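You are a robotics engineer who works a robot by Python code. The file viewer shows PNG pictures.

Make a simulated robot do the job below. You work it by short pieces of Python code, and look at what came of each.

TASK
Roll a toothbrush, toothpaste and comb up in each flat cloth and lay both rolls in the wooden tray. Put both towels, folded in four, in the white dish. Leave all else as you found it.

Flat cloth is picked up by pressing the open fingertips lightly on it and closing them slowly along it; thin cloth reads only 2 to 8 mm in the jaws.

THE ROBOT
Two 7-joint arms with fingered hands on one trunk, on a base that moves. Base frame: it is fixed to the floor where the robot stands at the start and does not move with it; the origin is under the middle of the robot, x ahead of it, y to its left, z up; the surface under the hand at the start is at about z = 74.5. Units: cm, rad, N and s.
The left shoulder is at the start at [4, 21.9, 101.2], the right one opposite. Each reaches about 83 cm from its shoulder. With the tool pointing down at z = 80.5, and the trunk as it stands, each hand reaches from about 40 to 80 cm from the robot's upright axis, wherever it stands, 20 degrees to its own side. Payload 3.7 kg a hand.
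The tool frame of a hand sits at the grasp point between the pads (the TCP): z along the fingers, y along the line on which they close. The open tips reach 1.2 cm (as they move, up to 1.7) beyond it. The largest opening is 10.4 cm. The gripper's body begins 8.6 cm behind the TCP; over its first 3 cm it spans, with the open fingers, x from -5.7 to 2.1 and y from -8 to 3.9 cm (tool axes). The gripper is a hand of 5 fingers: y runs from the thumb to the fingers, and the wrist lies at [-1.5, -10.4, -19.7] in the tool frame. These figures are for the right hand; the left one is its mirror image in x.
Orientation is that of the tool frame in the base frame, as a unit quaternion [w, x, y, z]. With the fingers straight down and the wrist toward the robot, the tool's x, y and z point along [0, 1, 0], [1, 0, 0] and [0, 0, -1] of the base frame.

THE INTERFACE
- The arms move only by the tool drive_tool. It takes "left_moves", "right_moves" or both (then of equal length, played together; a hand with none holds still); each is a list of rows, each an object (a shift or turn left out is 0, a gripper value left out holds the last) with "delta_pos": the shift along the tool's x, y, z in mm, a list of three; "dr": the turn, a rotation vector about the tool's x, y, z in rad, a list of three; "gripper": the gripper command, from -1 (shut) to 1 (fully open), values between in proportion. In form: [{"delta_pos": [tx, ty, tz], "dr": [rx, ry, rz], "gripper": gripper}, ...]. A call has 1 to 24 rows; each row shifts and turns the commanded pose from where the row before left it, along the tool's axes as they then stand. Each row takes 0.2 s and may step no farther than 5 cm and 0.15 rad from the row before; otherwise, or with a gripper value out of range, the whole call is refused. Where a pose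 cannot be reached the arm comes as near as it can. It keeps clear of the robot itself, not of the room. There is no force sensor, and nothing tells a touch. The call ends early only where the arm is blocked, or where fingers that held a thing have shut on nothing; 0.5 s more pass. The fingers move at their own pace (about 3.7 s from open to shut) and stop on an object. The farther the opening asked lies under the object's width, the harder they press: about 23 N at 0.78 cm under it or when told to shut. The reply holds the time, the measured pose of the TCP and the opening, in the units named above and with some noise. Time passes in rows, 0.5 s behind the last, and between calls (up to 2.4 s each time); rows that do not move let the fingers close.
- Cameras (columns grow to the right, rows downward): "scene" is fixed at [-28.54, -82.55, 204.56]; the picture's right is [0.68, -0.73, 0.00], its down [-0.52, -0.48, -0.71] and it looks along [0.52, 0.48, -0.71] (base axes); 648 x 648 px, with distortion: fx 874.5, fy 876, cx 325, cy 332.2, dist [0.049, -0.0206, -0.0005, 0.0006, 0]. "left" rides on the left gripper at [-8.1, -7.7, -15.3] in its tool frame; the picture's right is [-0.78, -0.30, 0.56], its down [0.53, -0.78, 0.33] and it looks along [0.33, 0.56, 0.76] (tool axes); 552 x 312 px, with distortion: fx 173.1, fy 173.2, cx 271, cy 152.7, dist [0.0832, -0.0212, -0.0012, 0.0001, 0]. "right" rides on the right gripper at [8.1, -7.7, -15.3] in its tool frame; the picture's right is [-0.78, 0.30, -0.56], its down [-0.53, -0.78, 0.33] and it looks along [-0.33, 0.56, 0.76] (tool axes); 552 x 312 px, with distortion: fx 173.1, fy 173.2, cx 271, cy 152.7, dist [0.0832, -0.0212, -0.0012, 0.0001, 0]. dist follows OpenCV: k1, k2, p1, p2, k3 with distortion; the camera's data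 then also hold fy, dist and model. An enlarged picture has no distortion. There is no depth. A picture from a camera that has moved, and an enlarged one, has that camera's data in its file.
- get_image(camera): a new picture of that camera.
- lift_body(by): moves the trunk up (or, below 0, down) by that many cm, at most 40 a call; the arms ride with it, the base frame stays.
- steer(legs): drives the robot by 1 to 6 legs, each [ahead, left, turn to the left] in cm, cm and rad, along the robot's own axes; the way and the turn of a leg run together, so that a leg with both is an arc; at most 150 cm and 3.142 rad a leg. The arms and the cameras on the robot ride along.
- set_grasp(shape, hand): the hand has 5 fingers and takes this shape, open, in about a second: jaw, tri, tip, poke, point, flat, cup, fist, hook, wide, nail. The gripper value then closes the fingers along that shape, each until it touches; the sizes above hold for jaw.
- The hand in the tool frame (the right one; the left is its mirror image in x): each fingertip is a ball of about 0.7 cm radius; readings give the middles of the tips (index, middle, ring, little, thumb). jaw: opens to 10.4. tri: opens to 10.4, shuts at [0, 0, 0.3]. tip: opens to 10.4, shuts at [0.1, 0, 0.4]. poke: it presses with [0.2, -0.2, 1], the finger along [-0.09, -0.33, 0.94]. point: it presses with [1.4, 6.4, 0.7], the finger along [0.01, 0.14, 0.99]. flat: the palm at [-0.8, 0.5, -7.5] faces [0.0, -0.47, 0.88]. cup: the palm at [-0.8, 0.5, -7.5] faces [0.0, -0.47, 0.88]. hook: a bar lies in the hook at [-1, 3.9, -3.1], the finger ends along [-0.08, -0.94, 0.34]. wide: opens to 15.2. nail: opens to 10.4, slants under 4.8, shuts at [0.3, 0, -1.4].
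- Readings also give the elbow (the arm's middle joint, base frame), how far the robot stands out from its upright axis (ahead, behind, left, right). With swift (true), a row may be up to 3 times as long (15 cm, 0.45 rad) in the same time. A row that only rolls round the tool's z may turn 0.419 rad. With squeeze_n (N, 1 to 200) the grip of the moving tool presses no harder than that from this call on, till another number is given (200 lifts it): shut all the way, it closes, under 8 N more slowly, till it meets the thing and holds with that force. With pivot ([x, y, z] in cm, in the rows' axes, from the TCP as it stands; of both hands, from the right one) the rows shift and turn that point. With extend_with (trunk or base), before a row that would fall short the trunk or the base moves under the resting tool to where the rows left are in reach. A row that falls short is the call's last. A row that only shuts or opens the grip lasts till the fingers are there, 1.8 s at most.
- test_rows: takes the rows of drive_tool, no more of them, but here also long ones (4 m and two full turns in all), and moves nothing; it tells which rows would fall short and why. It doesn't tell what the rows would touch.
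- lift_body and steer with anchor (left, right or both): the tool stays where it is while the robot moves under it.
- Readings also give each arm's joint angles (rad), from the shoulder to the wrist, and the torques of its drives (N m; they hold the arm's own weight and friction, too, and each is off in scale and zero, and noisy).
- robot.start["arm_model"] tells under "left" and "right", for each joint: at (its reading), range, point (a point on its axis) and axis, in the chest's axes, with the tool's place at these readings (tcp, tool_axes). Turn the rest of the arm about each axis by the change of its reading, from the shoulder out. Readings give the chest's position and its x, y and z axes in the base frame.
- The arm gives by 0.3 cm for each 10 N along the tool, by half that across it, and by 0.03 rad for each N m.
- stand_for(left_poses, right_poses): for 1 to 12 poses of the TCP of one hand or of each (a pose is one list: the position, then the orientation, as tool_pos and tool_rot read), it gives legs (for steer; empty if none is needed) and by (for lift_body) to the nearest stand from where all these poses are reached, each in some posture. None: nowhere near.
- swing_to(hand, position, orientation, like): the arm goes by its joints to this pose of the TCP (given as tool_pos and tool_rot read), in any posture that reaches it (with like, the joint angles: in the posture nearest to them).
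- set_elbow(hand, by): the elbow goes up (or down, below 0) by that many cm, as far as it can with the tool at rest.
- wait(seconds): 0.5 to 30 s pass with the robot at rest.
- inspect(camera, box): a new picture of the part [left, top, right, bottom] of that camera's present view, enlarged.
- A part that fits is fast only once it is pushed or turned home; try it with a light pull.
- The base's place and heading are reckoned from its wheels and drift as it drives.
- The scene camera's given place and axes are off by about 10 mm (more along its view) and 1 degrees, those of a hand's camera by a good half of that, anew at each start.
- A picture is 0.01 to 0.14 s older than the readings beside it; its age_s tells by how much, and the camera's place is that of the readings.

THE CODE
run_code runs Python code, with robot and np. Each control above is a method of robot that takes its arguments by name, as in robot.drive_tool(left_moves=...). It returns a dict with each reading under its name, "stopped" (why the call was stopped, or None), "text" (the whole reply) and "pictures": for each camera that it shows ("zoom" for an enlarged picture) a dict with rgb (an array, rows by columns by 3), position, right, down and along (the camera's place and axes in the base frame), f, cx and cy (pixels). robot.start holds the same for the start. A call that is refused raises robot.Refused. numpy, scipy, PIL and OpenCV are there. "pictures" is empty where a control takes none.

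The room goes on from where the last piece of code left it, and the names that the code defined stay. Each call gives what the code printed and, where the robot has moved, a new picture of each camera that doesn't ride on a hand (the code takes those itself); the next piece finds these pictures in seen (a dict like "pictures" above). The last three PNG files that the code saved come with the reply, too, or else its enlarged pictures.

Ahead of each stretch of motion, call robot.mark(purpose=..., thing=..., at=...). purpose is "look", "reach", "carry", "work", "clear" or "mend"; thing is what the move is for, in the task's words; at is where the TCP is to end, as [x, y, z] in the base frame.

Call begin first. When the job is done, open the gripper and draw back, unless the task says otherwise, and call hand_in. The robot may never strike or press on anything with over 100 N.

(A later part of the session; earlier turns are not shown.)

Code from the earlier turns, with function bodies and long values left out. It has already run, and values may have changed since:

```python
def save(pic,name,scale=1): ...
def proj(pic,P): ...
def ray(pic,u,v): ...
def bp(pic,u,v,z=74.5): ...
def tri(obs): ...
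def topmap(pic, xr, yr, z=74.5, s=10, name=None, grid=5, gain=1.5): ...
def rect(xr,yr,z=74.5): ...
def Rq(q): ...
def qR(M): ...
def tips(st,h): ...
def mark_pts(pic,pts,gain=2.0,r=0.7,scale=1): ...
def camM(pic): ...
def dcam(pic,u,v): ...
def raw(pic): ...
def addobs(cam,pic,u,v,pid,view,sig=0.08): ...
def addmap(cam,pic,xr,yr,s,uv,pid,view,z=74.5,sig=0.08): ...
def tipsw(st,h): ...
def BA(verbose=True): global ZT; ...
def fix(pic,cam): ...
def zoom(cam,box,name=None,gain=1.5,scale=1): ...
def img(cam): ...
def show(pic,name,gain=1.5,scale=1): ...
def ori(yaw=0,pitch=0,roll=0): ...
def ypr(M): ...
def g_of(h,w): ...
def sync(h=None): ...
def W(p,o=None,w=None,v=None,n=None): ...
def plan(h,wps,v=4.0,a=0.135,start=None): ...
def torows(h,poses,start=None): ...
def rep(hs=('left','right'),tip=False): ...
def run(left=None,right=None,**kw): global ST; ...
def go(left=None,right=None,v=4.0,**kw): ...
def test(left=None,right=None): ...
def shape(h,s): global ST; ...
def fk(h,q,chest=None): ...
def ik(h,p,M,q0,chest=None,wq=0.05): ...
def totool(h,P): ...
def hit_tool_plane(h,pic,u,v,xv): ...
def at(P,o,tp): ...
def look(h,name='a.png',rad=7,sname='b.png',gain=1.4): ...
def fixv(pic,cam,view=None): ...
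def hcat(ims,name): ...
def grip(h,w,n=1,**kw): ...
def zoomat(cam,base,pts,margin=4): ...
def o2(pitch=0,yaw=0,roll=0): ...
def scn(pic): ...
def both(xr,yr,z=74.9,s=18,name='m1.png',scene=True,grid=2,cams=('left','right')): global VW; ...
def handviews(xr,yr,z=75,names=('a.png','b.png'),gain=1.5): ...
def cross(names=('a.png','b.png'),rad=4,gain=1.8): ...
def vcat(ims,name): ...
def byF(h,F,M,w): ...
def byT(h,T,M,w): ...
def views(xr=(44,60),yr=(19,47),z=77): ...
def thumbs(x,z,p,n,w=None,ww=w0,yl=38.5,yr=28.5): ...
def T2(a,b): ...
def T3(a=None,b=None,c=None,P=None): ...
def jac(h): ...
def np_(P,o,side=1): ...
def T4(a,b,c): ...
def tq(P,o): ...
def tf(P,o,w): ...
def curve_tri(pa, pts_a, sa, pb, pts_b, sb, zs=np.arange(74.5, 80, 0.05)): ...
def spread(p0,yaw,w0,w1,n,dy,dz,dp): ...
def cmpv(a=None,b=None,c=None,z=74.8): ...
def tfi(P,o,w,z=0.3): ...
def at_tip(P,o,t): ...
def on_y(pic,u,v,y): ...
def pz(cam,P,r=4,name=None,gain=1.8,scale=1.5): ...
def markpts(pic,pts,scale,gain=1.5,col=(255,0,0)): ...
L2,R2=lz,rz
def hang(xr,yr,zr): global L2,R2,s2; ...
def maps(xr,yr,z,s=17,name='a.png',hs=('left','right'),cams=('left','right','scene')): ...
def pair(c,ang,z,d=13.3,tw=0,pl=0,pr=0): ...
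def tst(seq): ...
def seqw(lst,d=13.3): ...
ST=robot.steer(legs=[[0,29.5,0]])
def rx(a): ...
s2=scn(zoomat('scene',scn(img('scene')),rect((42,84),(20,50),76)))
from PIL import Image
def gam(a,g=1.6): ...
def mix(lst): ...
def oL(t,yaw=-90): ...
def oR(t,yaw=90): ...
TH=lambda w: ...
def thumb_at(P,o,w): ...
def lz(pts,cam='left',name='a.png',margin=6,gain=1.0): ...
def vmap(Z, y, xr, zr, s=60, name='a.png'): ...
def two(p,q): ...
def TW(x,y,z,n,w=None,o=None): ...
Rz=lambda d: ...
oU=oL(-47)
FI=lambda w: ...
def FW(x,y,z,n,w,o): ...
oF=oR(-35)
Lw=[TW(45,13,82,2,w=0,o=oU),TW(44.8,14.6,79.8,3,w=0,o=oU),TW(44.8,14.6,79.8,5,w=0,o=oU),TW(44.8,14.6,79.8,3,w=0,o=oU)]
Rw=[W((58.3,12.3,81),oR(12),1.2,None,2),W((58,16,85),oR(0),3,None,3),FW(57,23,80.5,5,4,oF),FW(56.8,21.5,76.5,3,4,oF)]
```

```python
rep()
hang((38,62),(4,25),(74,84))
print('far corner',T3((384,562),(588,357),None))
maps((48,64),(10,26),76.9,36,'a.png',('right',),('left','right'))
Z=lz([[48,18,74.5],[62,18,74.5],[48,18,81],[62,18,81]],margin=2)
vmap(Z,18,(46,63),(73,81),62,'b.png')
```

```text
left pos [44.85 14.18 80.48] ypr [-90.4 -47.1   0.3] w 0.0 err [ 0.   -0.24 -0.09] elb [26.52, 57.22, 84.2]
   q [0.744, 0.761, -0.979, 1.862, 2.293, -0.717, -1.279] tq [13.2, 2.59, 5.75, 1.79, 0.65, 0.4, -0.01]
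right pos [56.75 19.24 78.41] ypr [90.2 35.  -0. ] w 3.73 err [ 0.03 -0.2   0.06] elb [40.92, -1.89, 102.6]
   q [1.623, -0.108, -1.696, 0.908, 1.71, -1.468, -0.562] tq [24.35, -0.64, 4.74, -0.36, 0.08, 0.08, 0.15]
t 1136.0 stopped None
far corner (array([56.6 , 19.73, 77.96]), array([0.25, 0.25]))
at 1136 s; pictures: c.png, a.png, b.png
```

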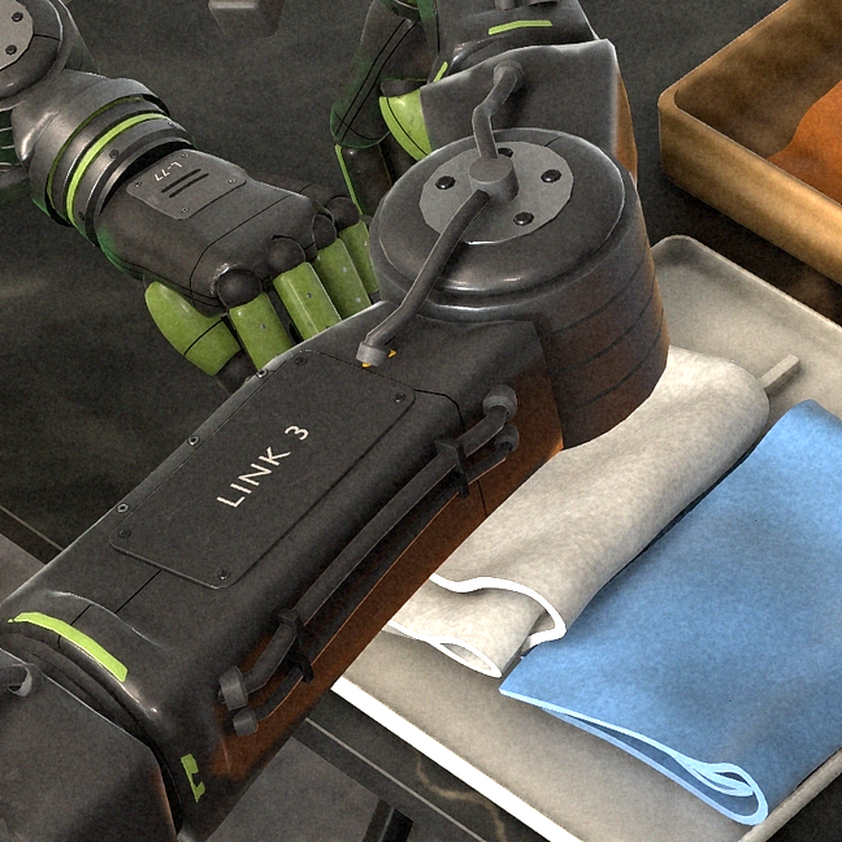

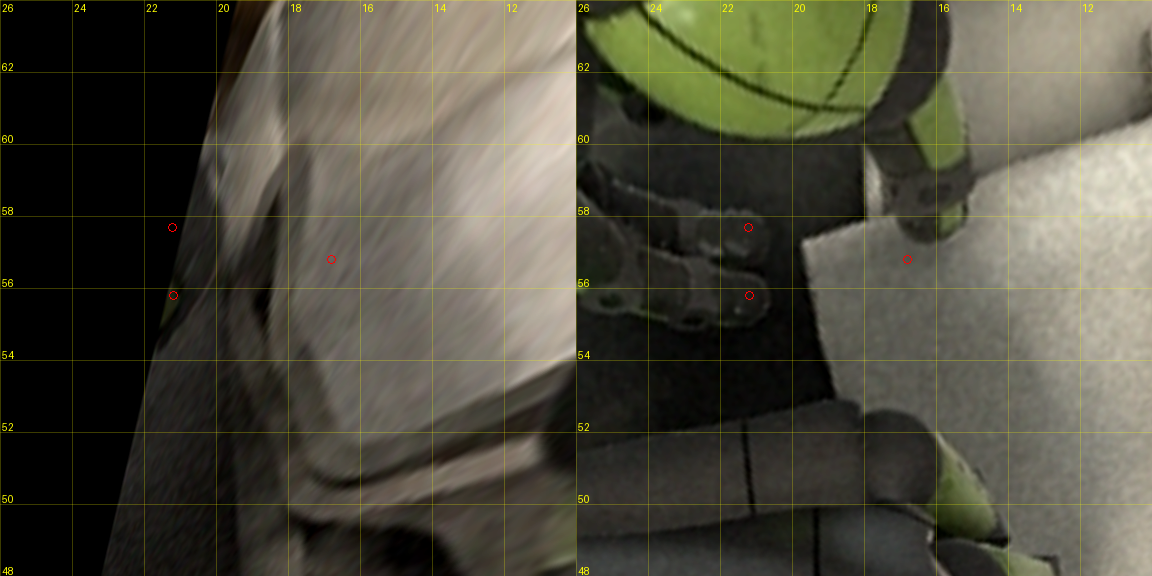

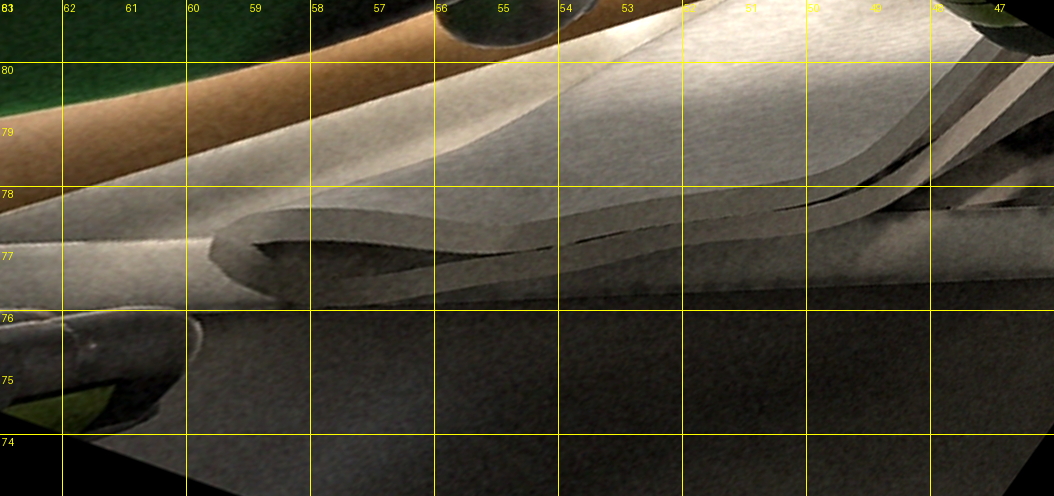

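```python
Rw=[FW(55.5,21.2,75.7,3,5,oF),FW(55.4,18.95,75.35,4,5,oF),FW(55.4,18.8,76.7,2,5,oF),FW(55.3,17.2,77.3,3,5,oF)]
r=go(right=Rw)
rep(); print(tips(ST,'right'))
hang((38,62),(4,25),(74,84))
Z=lz([[48,18,74.5],[62,18,74.5],[48,18,81],[62,18,81]],margin=2)
vmap(Z,17.5,(46,63),(73,82),62,'c.png')
```

```text
left pos [44.87 14.23 80.49] ypr [-90.4 -47.    0.3] w 0.0 err [ 0.02 -0.19 -0.08] elb [26.41, 57.19, 84.32]
   q [0.738, 0.761, -0.976, 1.859, 2.295, -0.721, -1.286] tq [12.3, 3.03, 6.08, 2.05, 0.76, 0.27, -0.06]
right pos [55.26 14.56 79.52] ypr [90.3 35.   0.1] w 4.72 err [ 0.04 -0.17  0.09] elb [41.43, -7.91, 102.11]
   q [1.593, 0.084, -1.595, 1.175, 1.618, -1.527, -0.48] tq [22.99, -1.37, 5.51, -0.15, 0.07, 0.07, 0.15]
t 1138.8 stopped None
[[54.389 16.863 77.392]
 [56.108 16.927 77.386]
 [57.776 17.179 84.478]
 [58.956 17.444 85.075]
 [55.333 11.721 81.131]]
at 1139 s; pictures: scene, a.png, b.png, c.png
```

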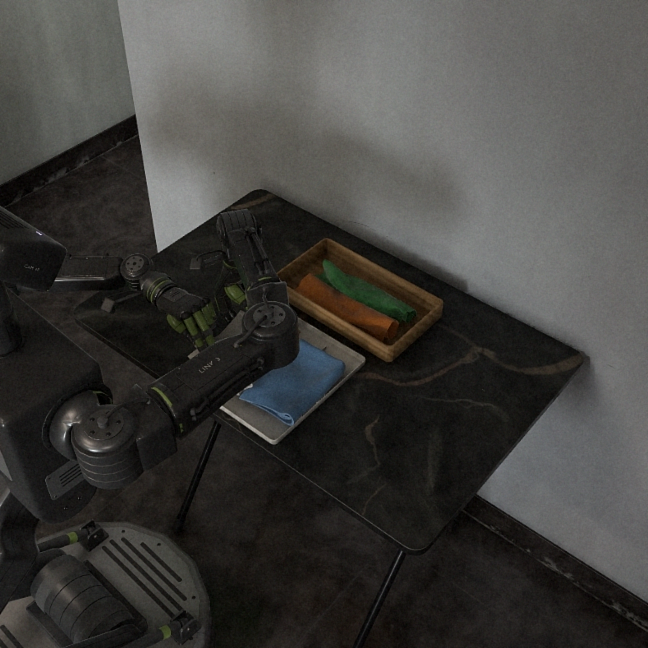

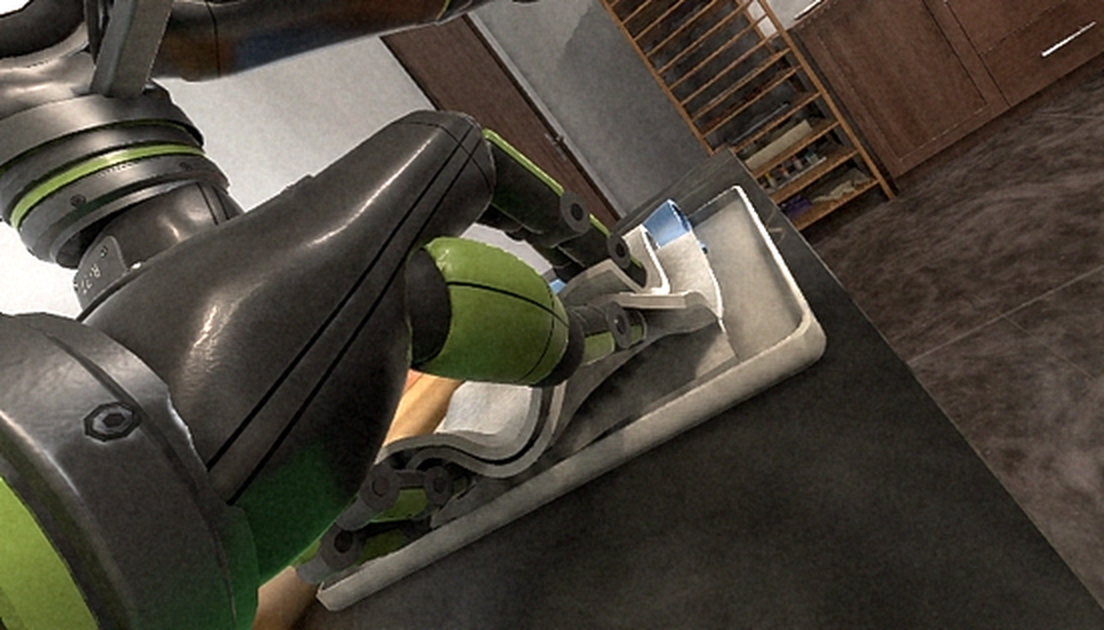

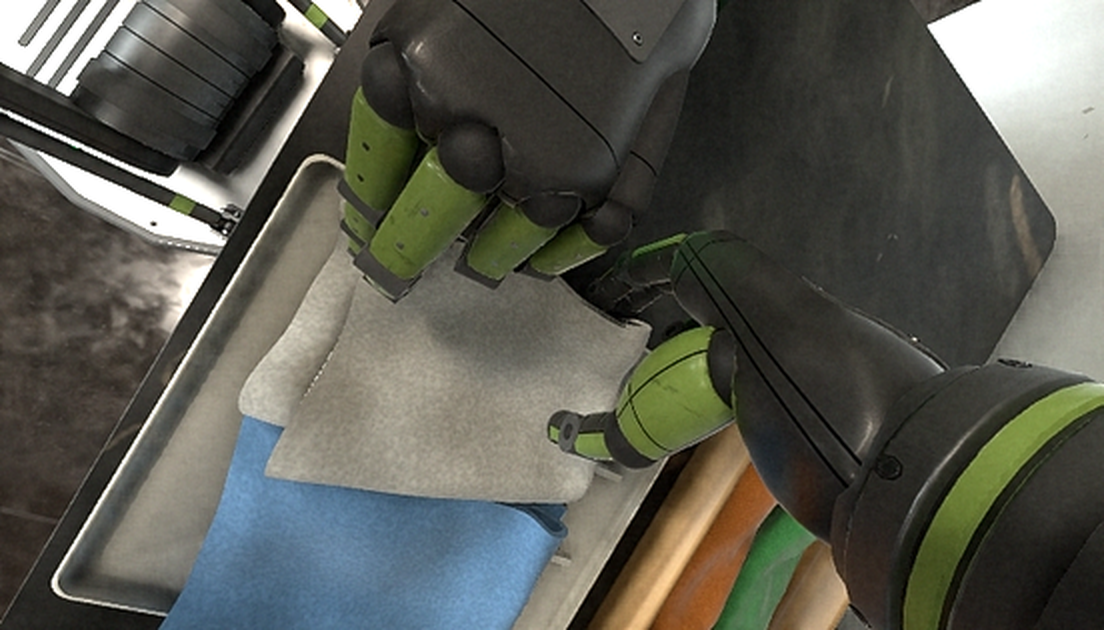

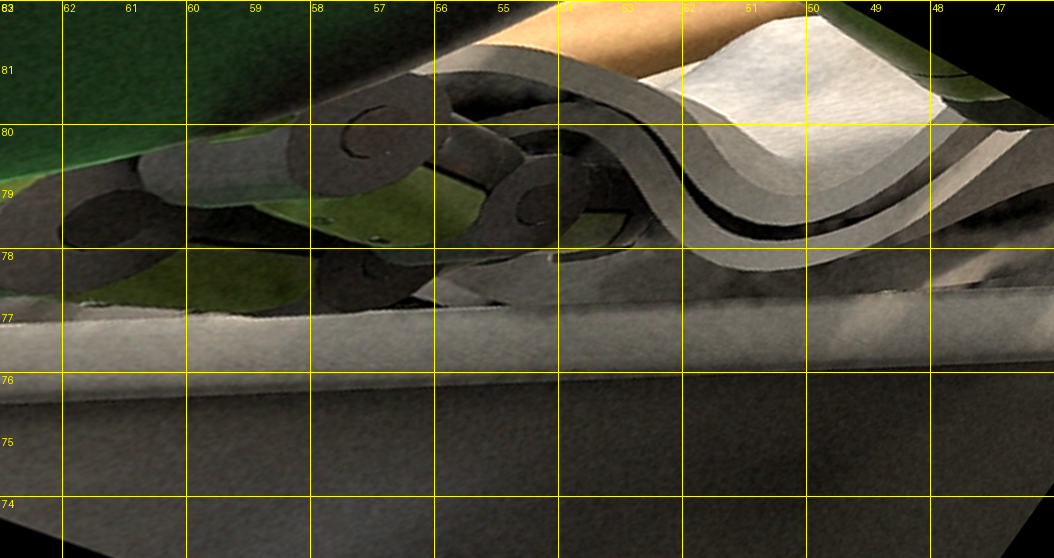

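```python
r=go(right=[FW(55.5,16.9,77.6,3,3,oF),FW(55.5,16.8,78,5,0,oF),FW(55.5,16.8,78,4,0,oF)],squeeze_n=8)
rep(('right',))
r=go(left=[TW(45.6,14.3,82.5,4,w=0,o=oU)],right=[FW(57.6,15.6,82.3,4,0,oF)])
rep()
hang((38,62),(0,22),(74,88))
```

```text
right pos [55.44 16.22 78.8 ] ypr [90.3 35.   0.1] w 0.0 err [ 0.02 -0.15  0.1 ] elb [41.39, -6.1, 101.61]
   q [1.58, 0.028, -1.597, 1.11, 1.607, -1.52, -0.489] tq [23.86, -0.35, 5.39, 0.37, 0.08, 0.08, 0.16]
t 1141.9 stopped None
left pos [45.66 13.97 83.17] ypr [-90.4 -47.    0.3] w 0.0 err [ 0.01 -0.15 -0.1 ] elb [27.7, 57.18, 85.8]
   q [0.82, 0.763, -0.995, 1.868, 2.304, -0.71, -1.218] tq [12.34, 2.11, 6.4, 2.18, 0.82, 0.15, -0.02]
right pos [57.53 15.06 83.09] ypr [90.3 35.   0.2] w 0.0 err [ 0.01 -0.11  0.09] elb [41.29, -5.7, 103.7]
   q [1.641, 0.016, -1.55, 1.004, 1.639, -1.597, -0.578] tq [25.19, -0.71, 5.04, -0.2, -0.07, 0.07, 0.1]
t 1143.2 stopped None
at 1143 s; pictures: scene, a.png, b.png, c.png
```

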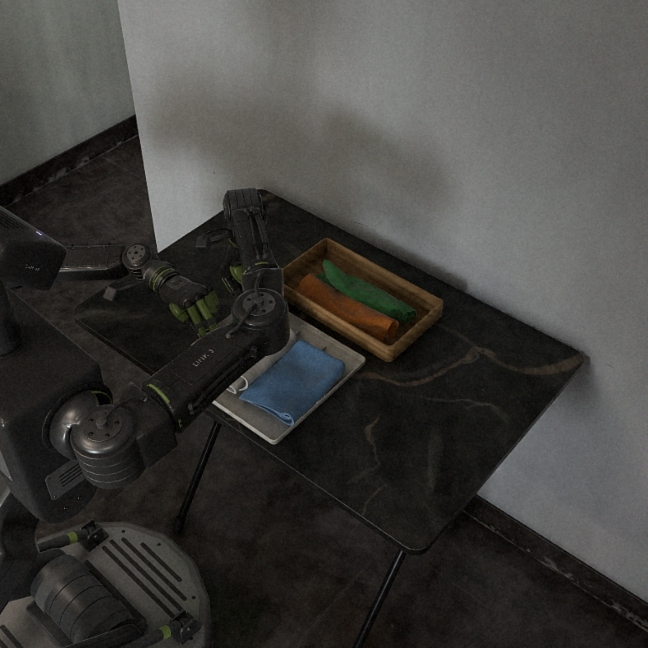

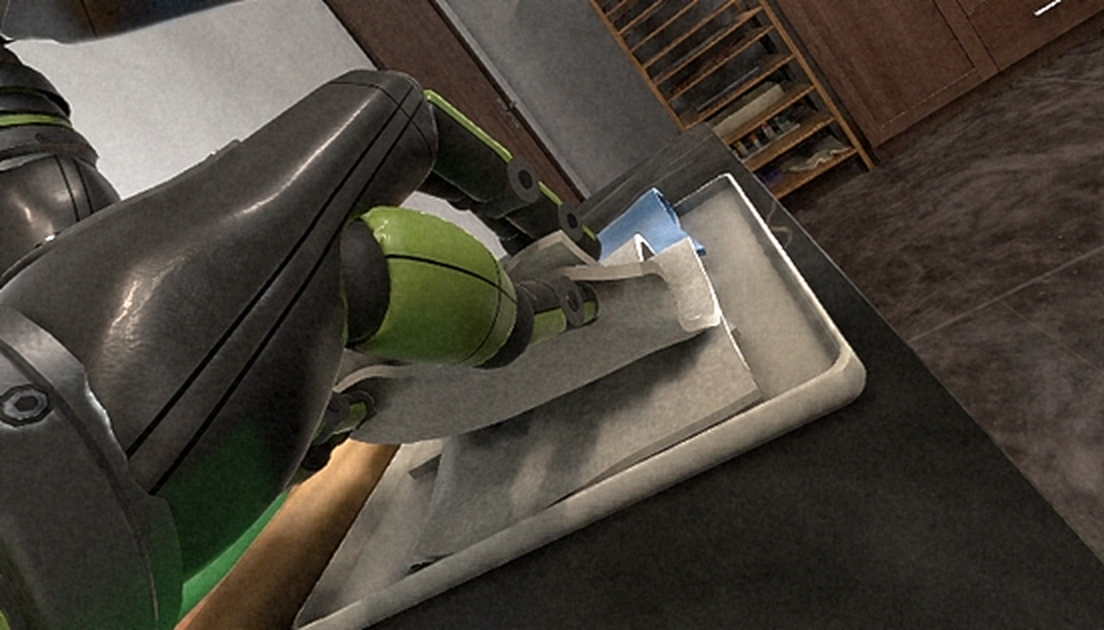

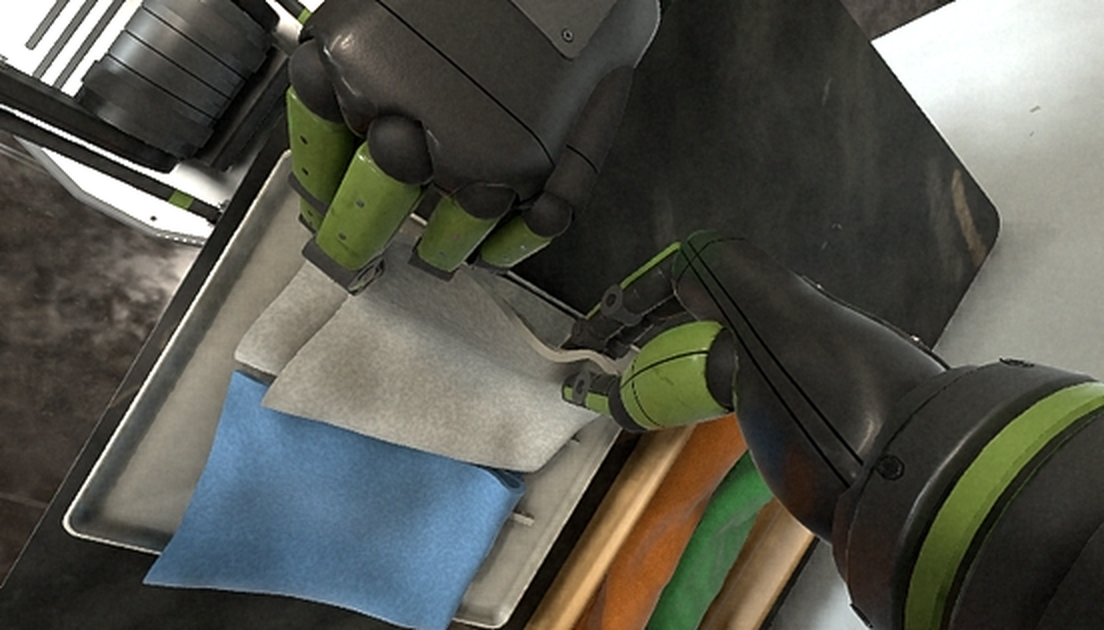

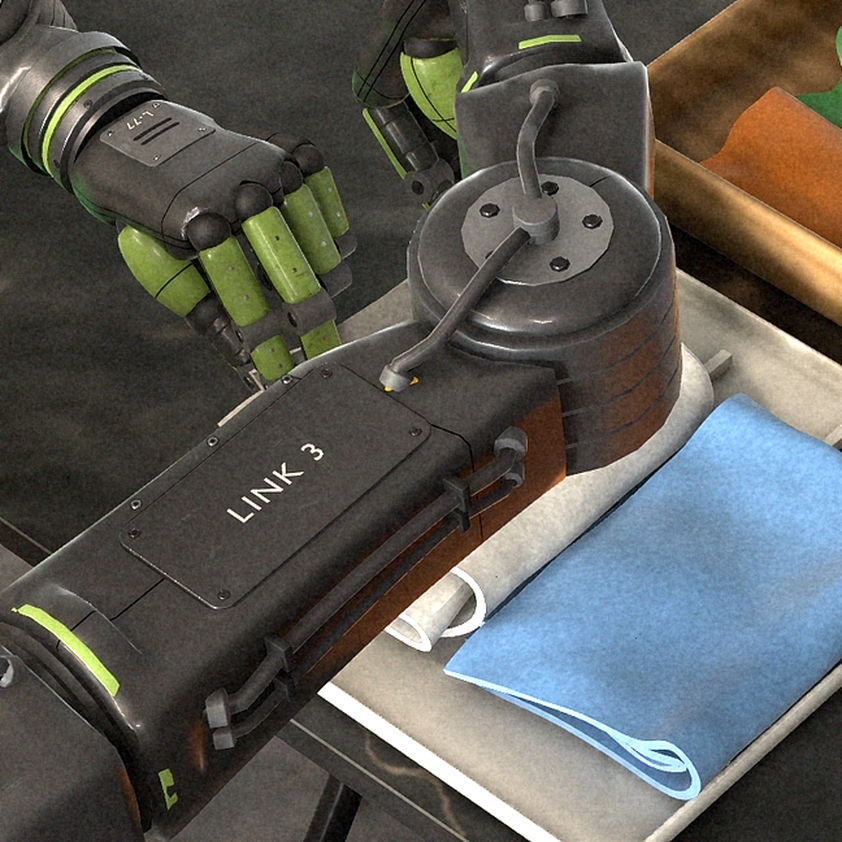

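```python
def PP(lst,xl=45.0,d=12.2,dy=1.3,dz=0.3,tl=-47,tr=-35):
    L_=[];R_=[]
    for it in lst:
        y,z,n=it[:3]
        a=it[3] if len(it)>3 else tl; b=it[4] if len(it)>4 else tr
        L_.append(TW(xl,y,z,n,w=0,o=oL(a))); R_.append(FW(xl+d,y+dy,z+dz,n,0,oR(b)))
    return L_,R_
UP=[(11,88,4),(12.5,93,4,-40,-25),(16,98,4,-35,-15),(20,102,4,-35,-15)]
DN=[(19,99.2,2,-35,-15),(14,97,4,-38,-18),(9,92.5,4,-42,-25),(2.8,86.5,5),(7,85,3),(10.5,82,3),(12.5,79,3),(13.2,78,2)]
test(*PP(UP)); test(*PP(UP[:1]+DN[1:4])); test(*PP(DN[3:]))
```

```text
every row is in reach
left fingertips at the last pose, as now bent (base frame): [[44.1, 18.8, 102.5], [45.7, 18.6, 102.4], [47.5, 23.7, 107.7], [48.7, 24.0, 108.1], [45.0, 20.2, 101.5]]
right fingertips at the last pose, as now bent (base frame): [[56.2, 20.9, 102.3], [58.0, 21.0, 102.3], [59.6, 21.8, 109.4], [60.8, 21.9, 109.9], [57.1, 19.3, 102.8]]
every row is in reach
left fingertips at the last pose, as now bent (base frame): [[44.1, 1.7, 87.2], [45.7, 1.6, 87.2], [47.5, 7.6, 91.3], [48.7, 8.0, 91.6], [45.0, 2.9, 85.9]]
right fingertips at the last pose, as now bent (base frame): [[56.2, 3.7, 86.9], [58.0, 3.7, 86.8], [59.6, 7.0, 93.2], [60.8, 7.2, 93.7], [57.1, 2.4, 87.9]]
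every row is in reach
left fingertips at the last pose, as now bent (base frame): [[44.1, 12.2, 78.7], [45.7, 12.0, 78.7], [47.5, 18.0, 82.8], [48.7, 18.5, 83.1], [45.0, 13.3, 77.5]]
right fingertips at the last pose, as now bent (base frame): [[56.2, 14.1, 78.4], [58.0, 14.2, 78.3], [59.6, 17.4, 84.7], [60.8, 17.6, 85.2], [57.1, 12.8, 79.4]]
at 1143 s; pictures: scene
```

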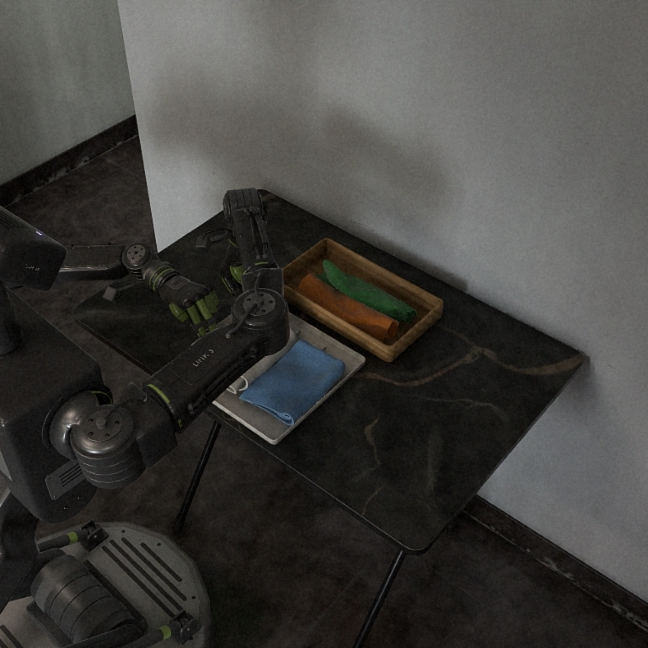

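```python
L_,R_=PP(UP)
r=go(left=L_,right=R_)
rep()
hang((38,62),(8,26),(74,100))
```

```text
left pos [ 45.05  19.47 102.62] ypr [-90.  -35.2   0. ] w 0.0 err [ 0.   -0.21 -0.06] elb [30.49, 60.2, 99.79]
   q [1.447, 0.892, -1.016, 1.902, 2.33, -0.948, -0.637] tq [14.45, 0.26, 6.14, -1.41, 0.6, 0.83, 0.04]
right pos [ 57.21  20.51 102.92] ypr [90.  14.9  0. ] w 0.0 err [ 0.09 -0.15  0.11] elb [38.8, -3.2, 113.3]
   q [1.944, -0.066, -1.365, 0.695, 1.944, -1.672, -0.677] tq [23.9, 2.41, 4.11, -0.28, 0.17, 0.54, 0.1]
t 1146.8 stopped None
at 1150 s; pictures: scene, a.png, b.png, c.png
```

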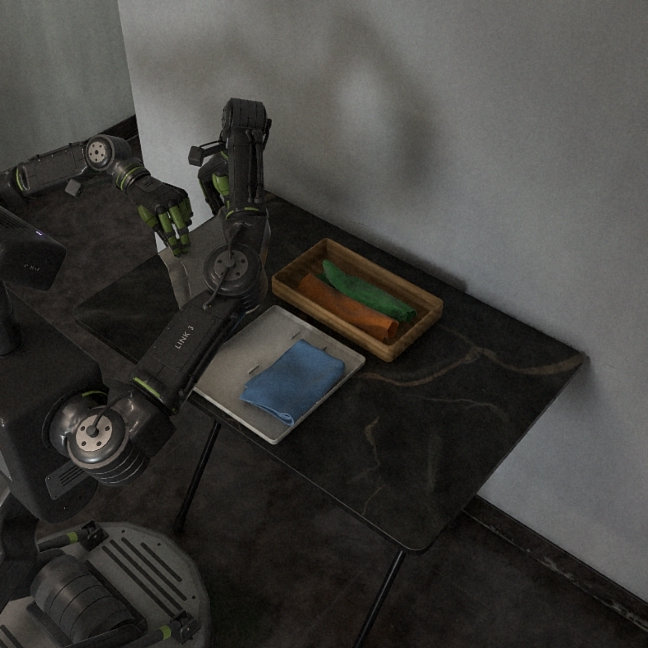

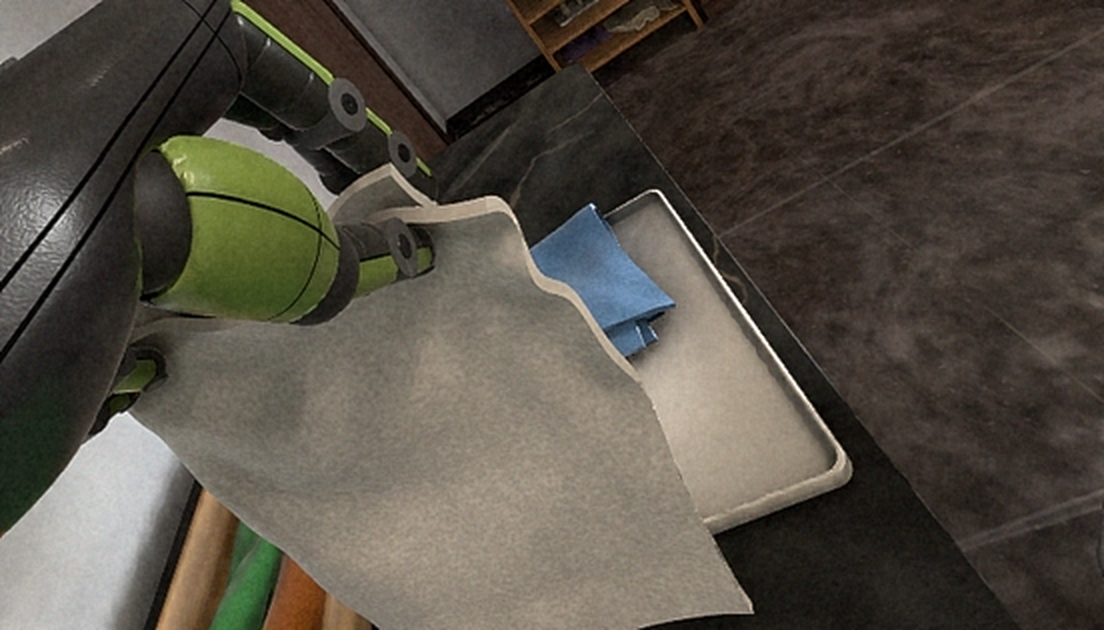

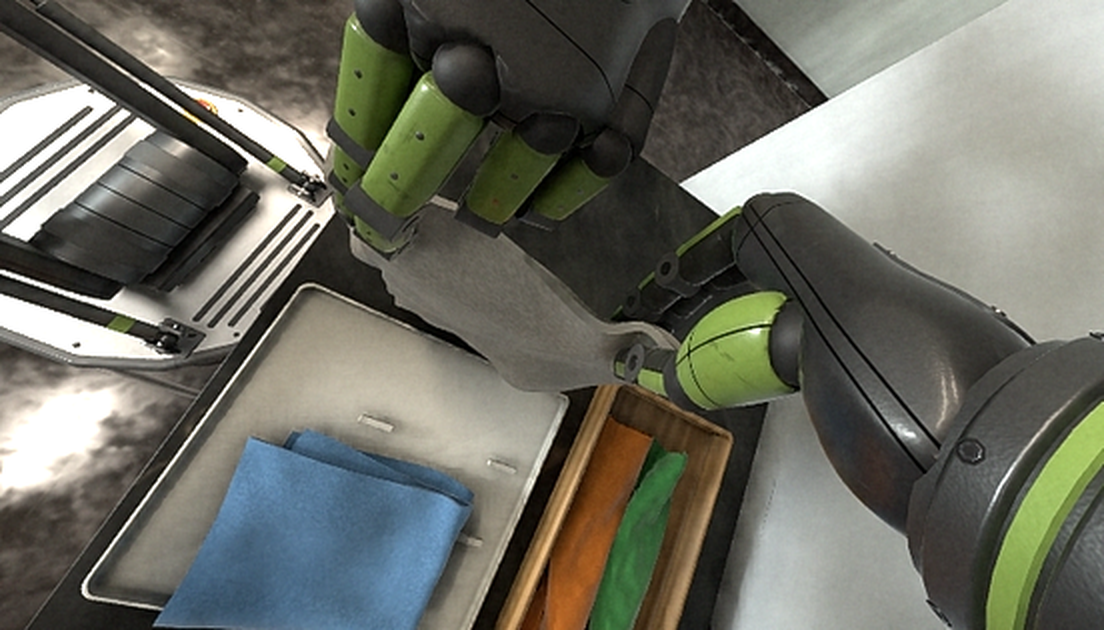

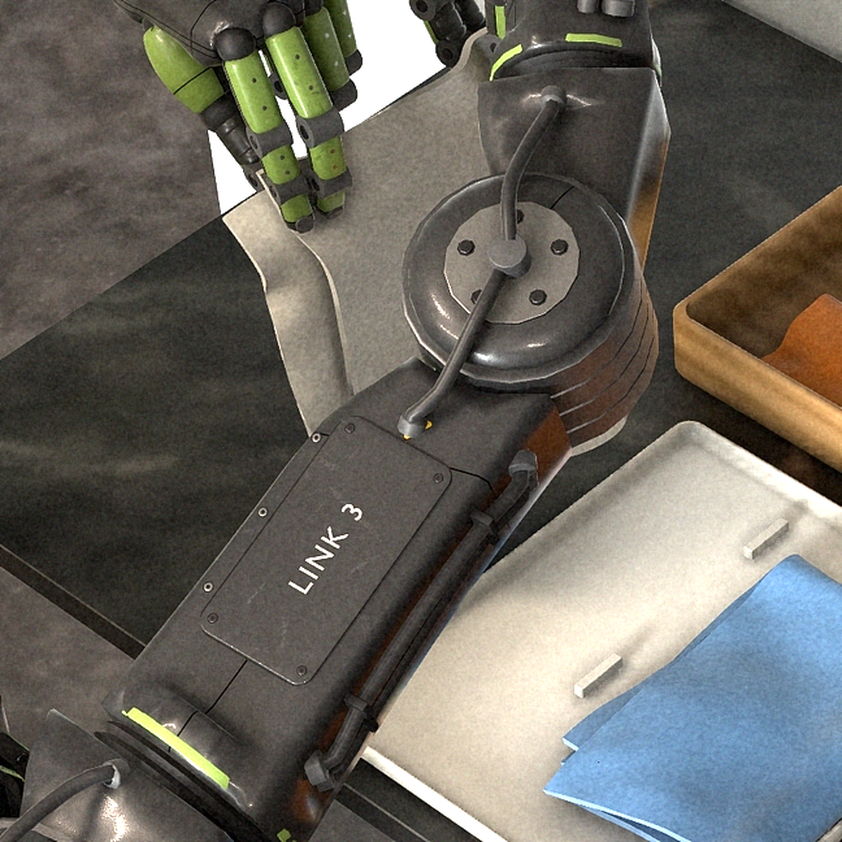

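```python
Lf=robot.get_image(camera='left')['pictures']['left']
Image.fromarray(np.clip(Lf['rgb']*1.7,0,255).astype('uint8')).resize((1104,624),Image.LANCZOS).save('a.png')
print(Lf['position'])
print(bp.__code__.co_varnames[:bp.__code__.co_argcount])
for z in (77,78,79,80,81,82):
    print(z,np.round(bp(L2,np.array([752,611])/2,z),1), np.round(bp(s2,np.array([590,452])/1.3,z),1), np.round(bp(R2,np.array([520,388])/2,z),1))
```

```text
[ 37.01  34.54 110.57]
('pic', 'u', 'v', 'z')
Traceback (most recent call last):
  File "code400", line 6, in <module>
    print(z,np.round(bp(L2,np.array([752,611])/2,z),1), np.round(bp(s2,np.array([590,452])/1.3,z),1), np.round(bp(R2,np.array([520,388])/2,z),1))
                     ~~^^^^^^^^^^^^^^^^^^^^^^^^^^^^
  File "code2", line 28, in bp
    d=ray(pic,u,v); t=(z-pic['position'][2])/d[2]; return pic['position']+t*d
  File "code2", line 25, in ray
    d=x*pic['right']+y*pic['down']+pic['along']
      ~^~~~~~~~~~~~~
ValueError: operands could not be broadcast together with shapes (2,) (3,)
at 1151 s; pictures: a.png
```

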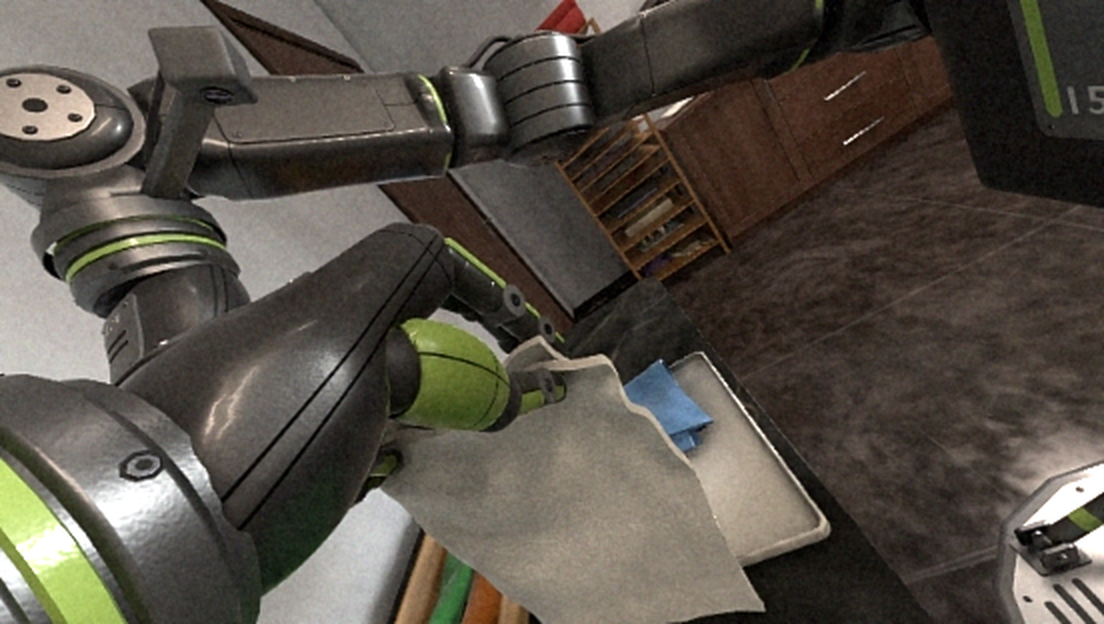

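```python
for z in (77,78,79,80,81,82):
    print(z,np.round(bp(L2,752/2,611/2,z),1), np.round(bp(s2,590/1.3,452/1.3,z),1), np.round(bp(R2,520/2,388/2,z),1))
```

```text
77 [45.5 20.2 77. ] [60.2 18.1 77. ] [60.3 16.4 77. ]
78 [45.2 20.6 78. ] [59.5 17.3 78. ] [60.1 16.4 78. ]
79 [45.  21.1 79. ] [58.8 16.5 79. ] [59.8 16.4 79. ]
80 [44.7 21.5 80. ] [58.1 15.7 80. ] [59.5 16.4 80. ]
81 [44.5 21.9 81. ] [57.4 14.9 81. ] [59.2 16.4 81. ]
82 [44.2 22.3 82. ] [56.7 14.2 82. ] [59.  16.4 82. ]
at 1151 s; pictures: none, as the robot has not moved
```

```python
robot.mark(purpose='work',thing='grey towel, second fold in the white dish',at=[51,10,96])
L_,R_=PP([(19,98.5,3,-35,-15),(15,97.3,4,-36,-16),(10.5,96.3,4,-38,-18)])
r=go(left=L_,right=R_)
rep()
hang((38,62),(2,24),(74,90))
maps((38,66),(0,22),75.7,24,'b.png',('left',),('left','scene'))
```

```text
left pos [45.02 10.   96.93] ypr [-90.  -37.8  -0.1] w 0.0 err [-0.03 -0.21 -0.08] elb [34.5, 55.5, 97.21]
   q [1.375, 0.698, -1.161, 1.944, 2.112, -0.688, -0.569] tq [14.47, 0.87, 7.06, -0.21, 0.52, 0.89, -0.02]
right pos [57.12 10.97 97.23] ypr [90.2 17.9  0.3] w 0.0 err [-0.   -0.22  0.08] elb [39.5, -13.5, 110.51]
   q [1.859, 0.26, -1.447, 1.108, 1.946, -1.604, -0.642] tq [24.31, -0.62, 5.39, -0.9, 0.22, 0.4, 0.16]
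t 1153.8 stopped None
at 1155 s; pictures: scene, a.png, c.png, b.png
```

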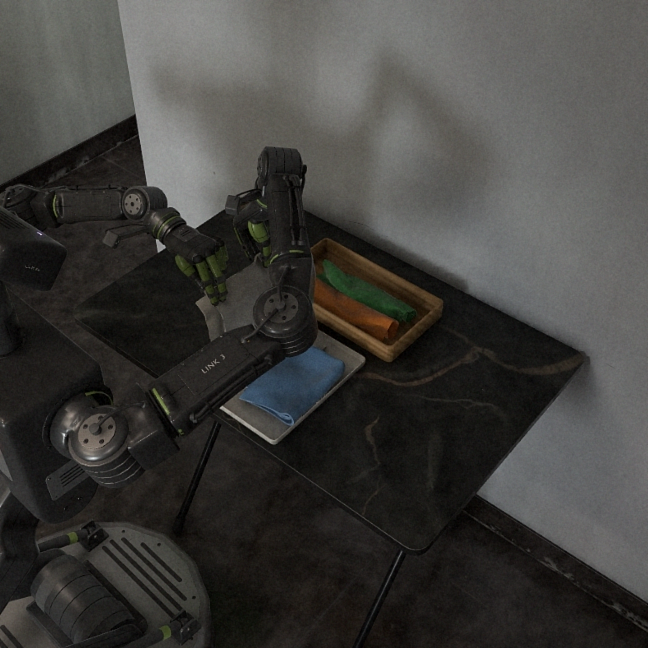

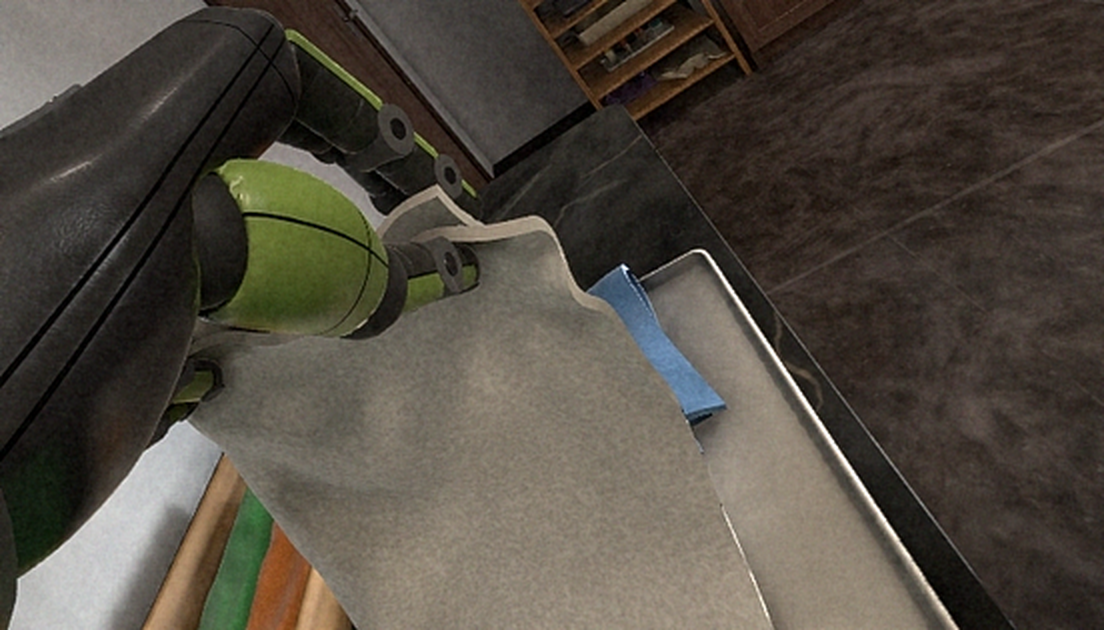

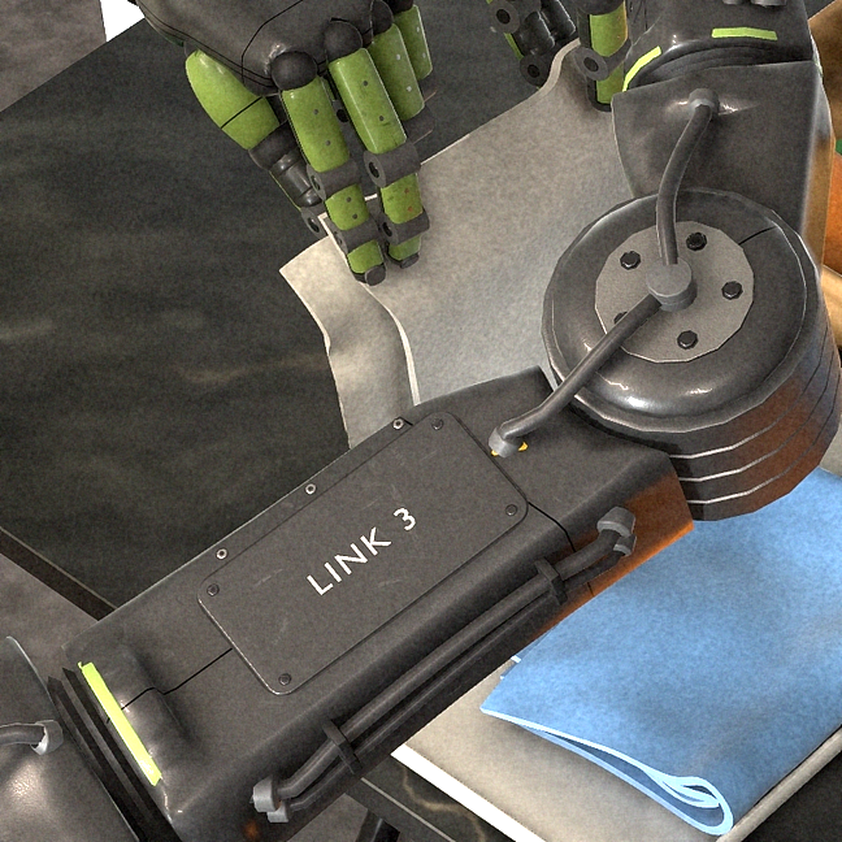

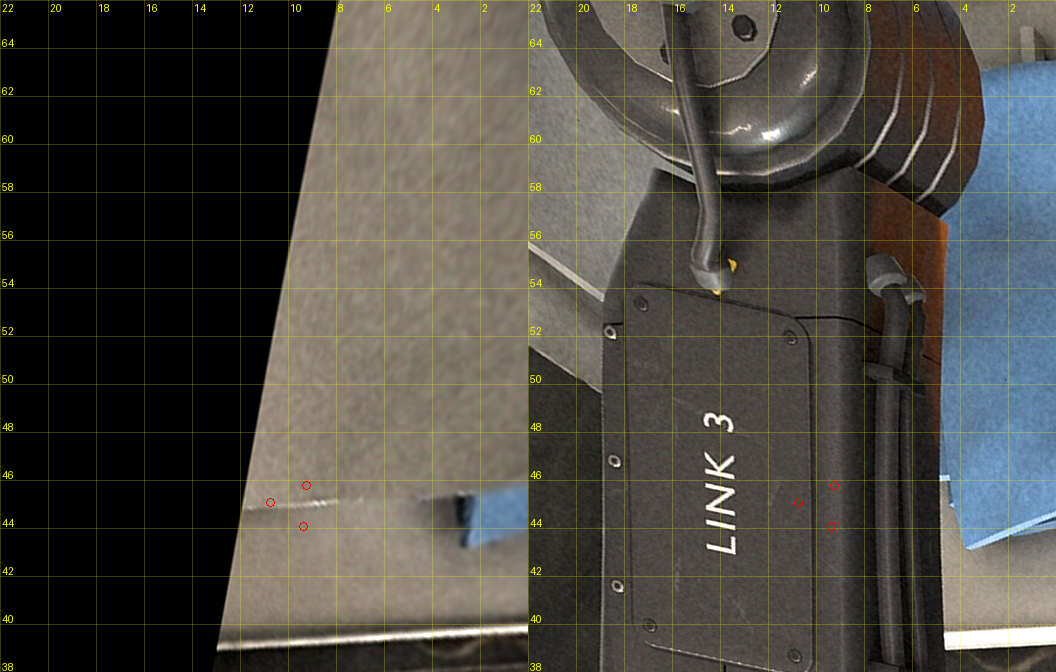

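```python
Rf=robot.get_image(camera='right')['pictures']['right']
Image.fromarray(np.clip(Rf['rgb']*1.7,0,255).astype('uint8')).resize((1104,624),Image.LANCZOS).save('a.png')
print(Rf['position'])
Image.fromarray(np.clip(R2['rgb']*1.5,0,255).astype('uint8')).resize((1104,630),Image.LANCZOS).save('b.png')
Lf=robot.get_image(camera='left')['pictures']['left']
Image.fromarray(np.clip(Lf['rgb']*1.7,0,255).astype('uint8')).resize((1104,624),Image.LANCZOS).save('c.png')
```

```text
[ 49.08   8.36 114.14]
at 1155 s; pictures: a.png, b.png, c.png
```

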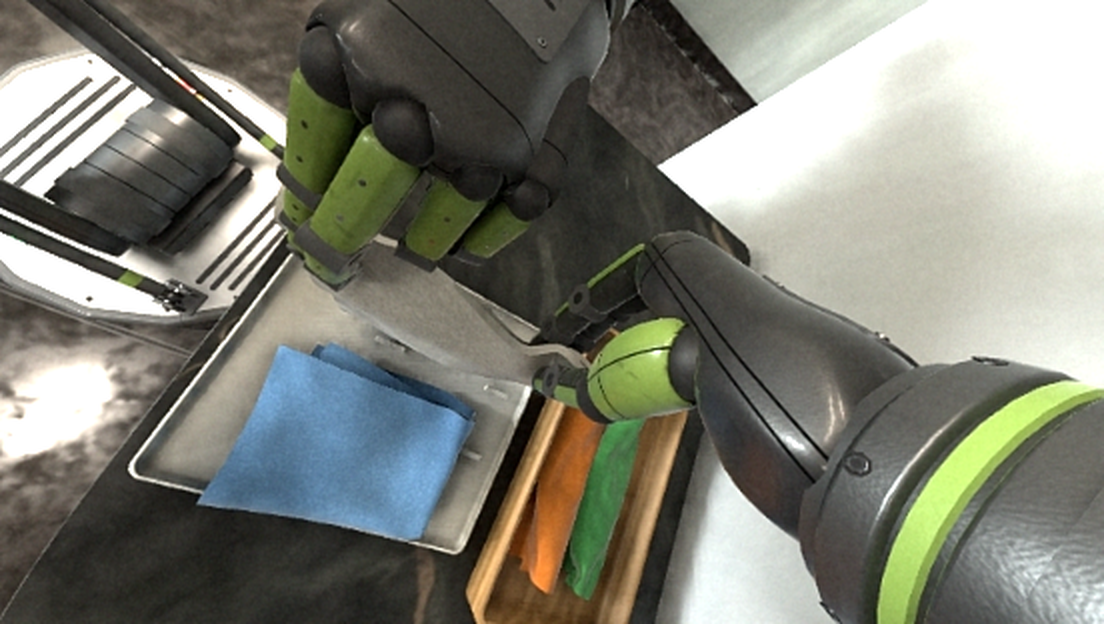

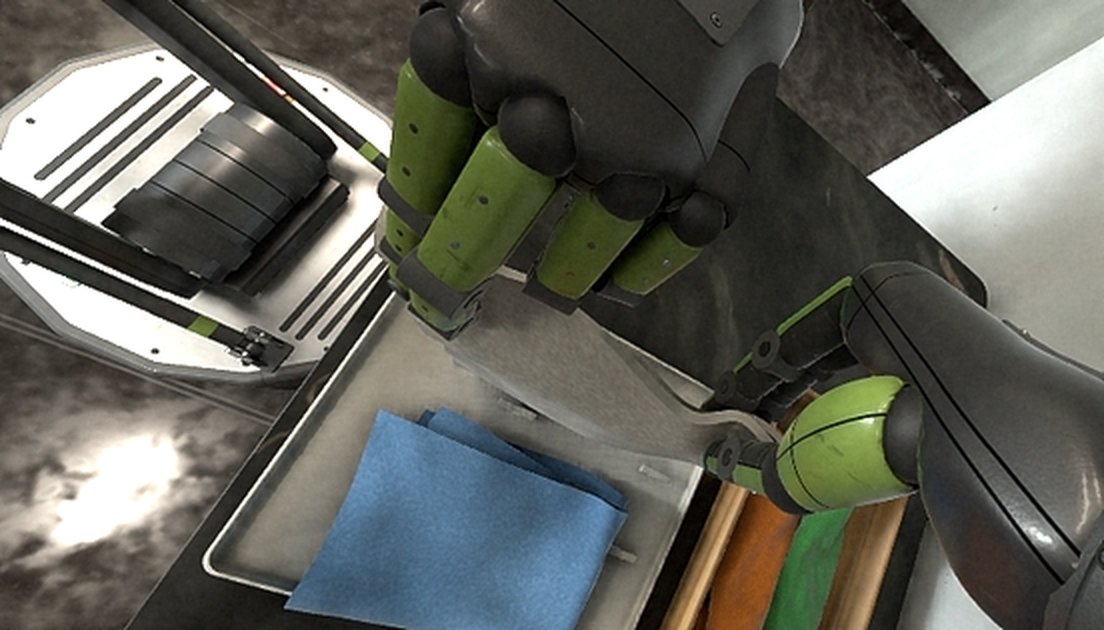

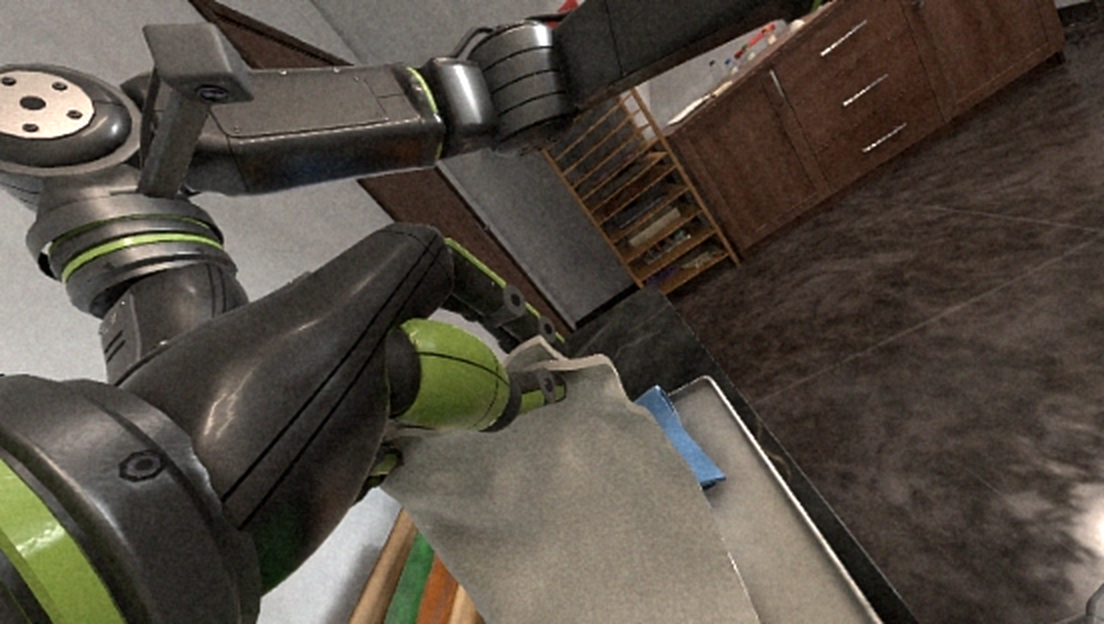

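```python
from PIL import Image
for c in ('scene','left','right'):
    r=robot.get_image(camera=c)
    im=Image.fromarray(r['pictures'][c]['rgb'])
    if c!='scene': im=im.resize((1104,624),Image.LANCZOS)
    im.save(f'/tmp/{c}.png')
print(r['text'])
```

```text
taken
at 1155 s; pictures: scene.png, left.png, right.png
```

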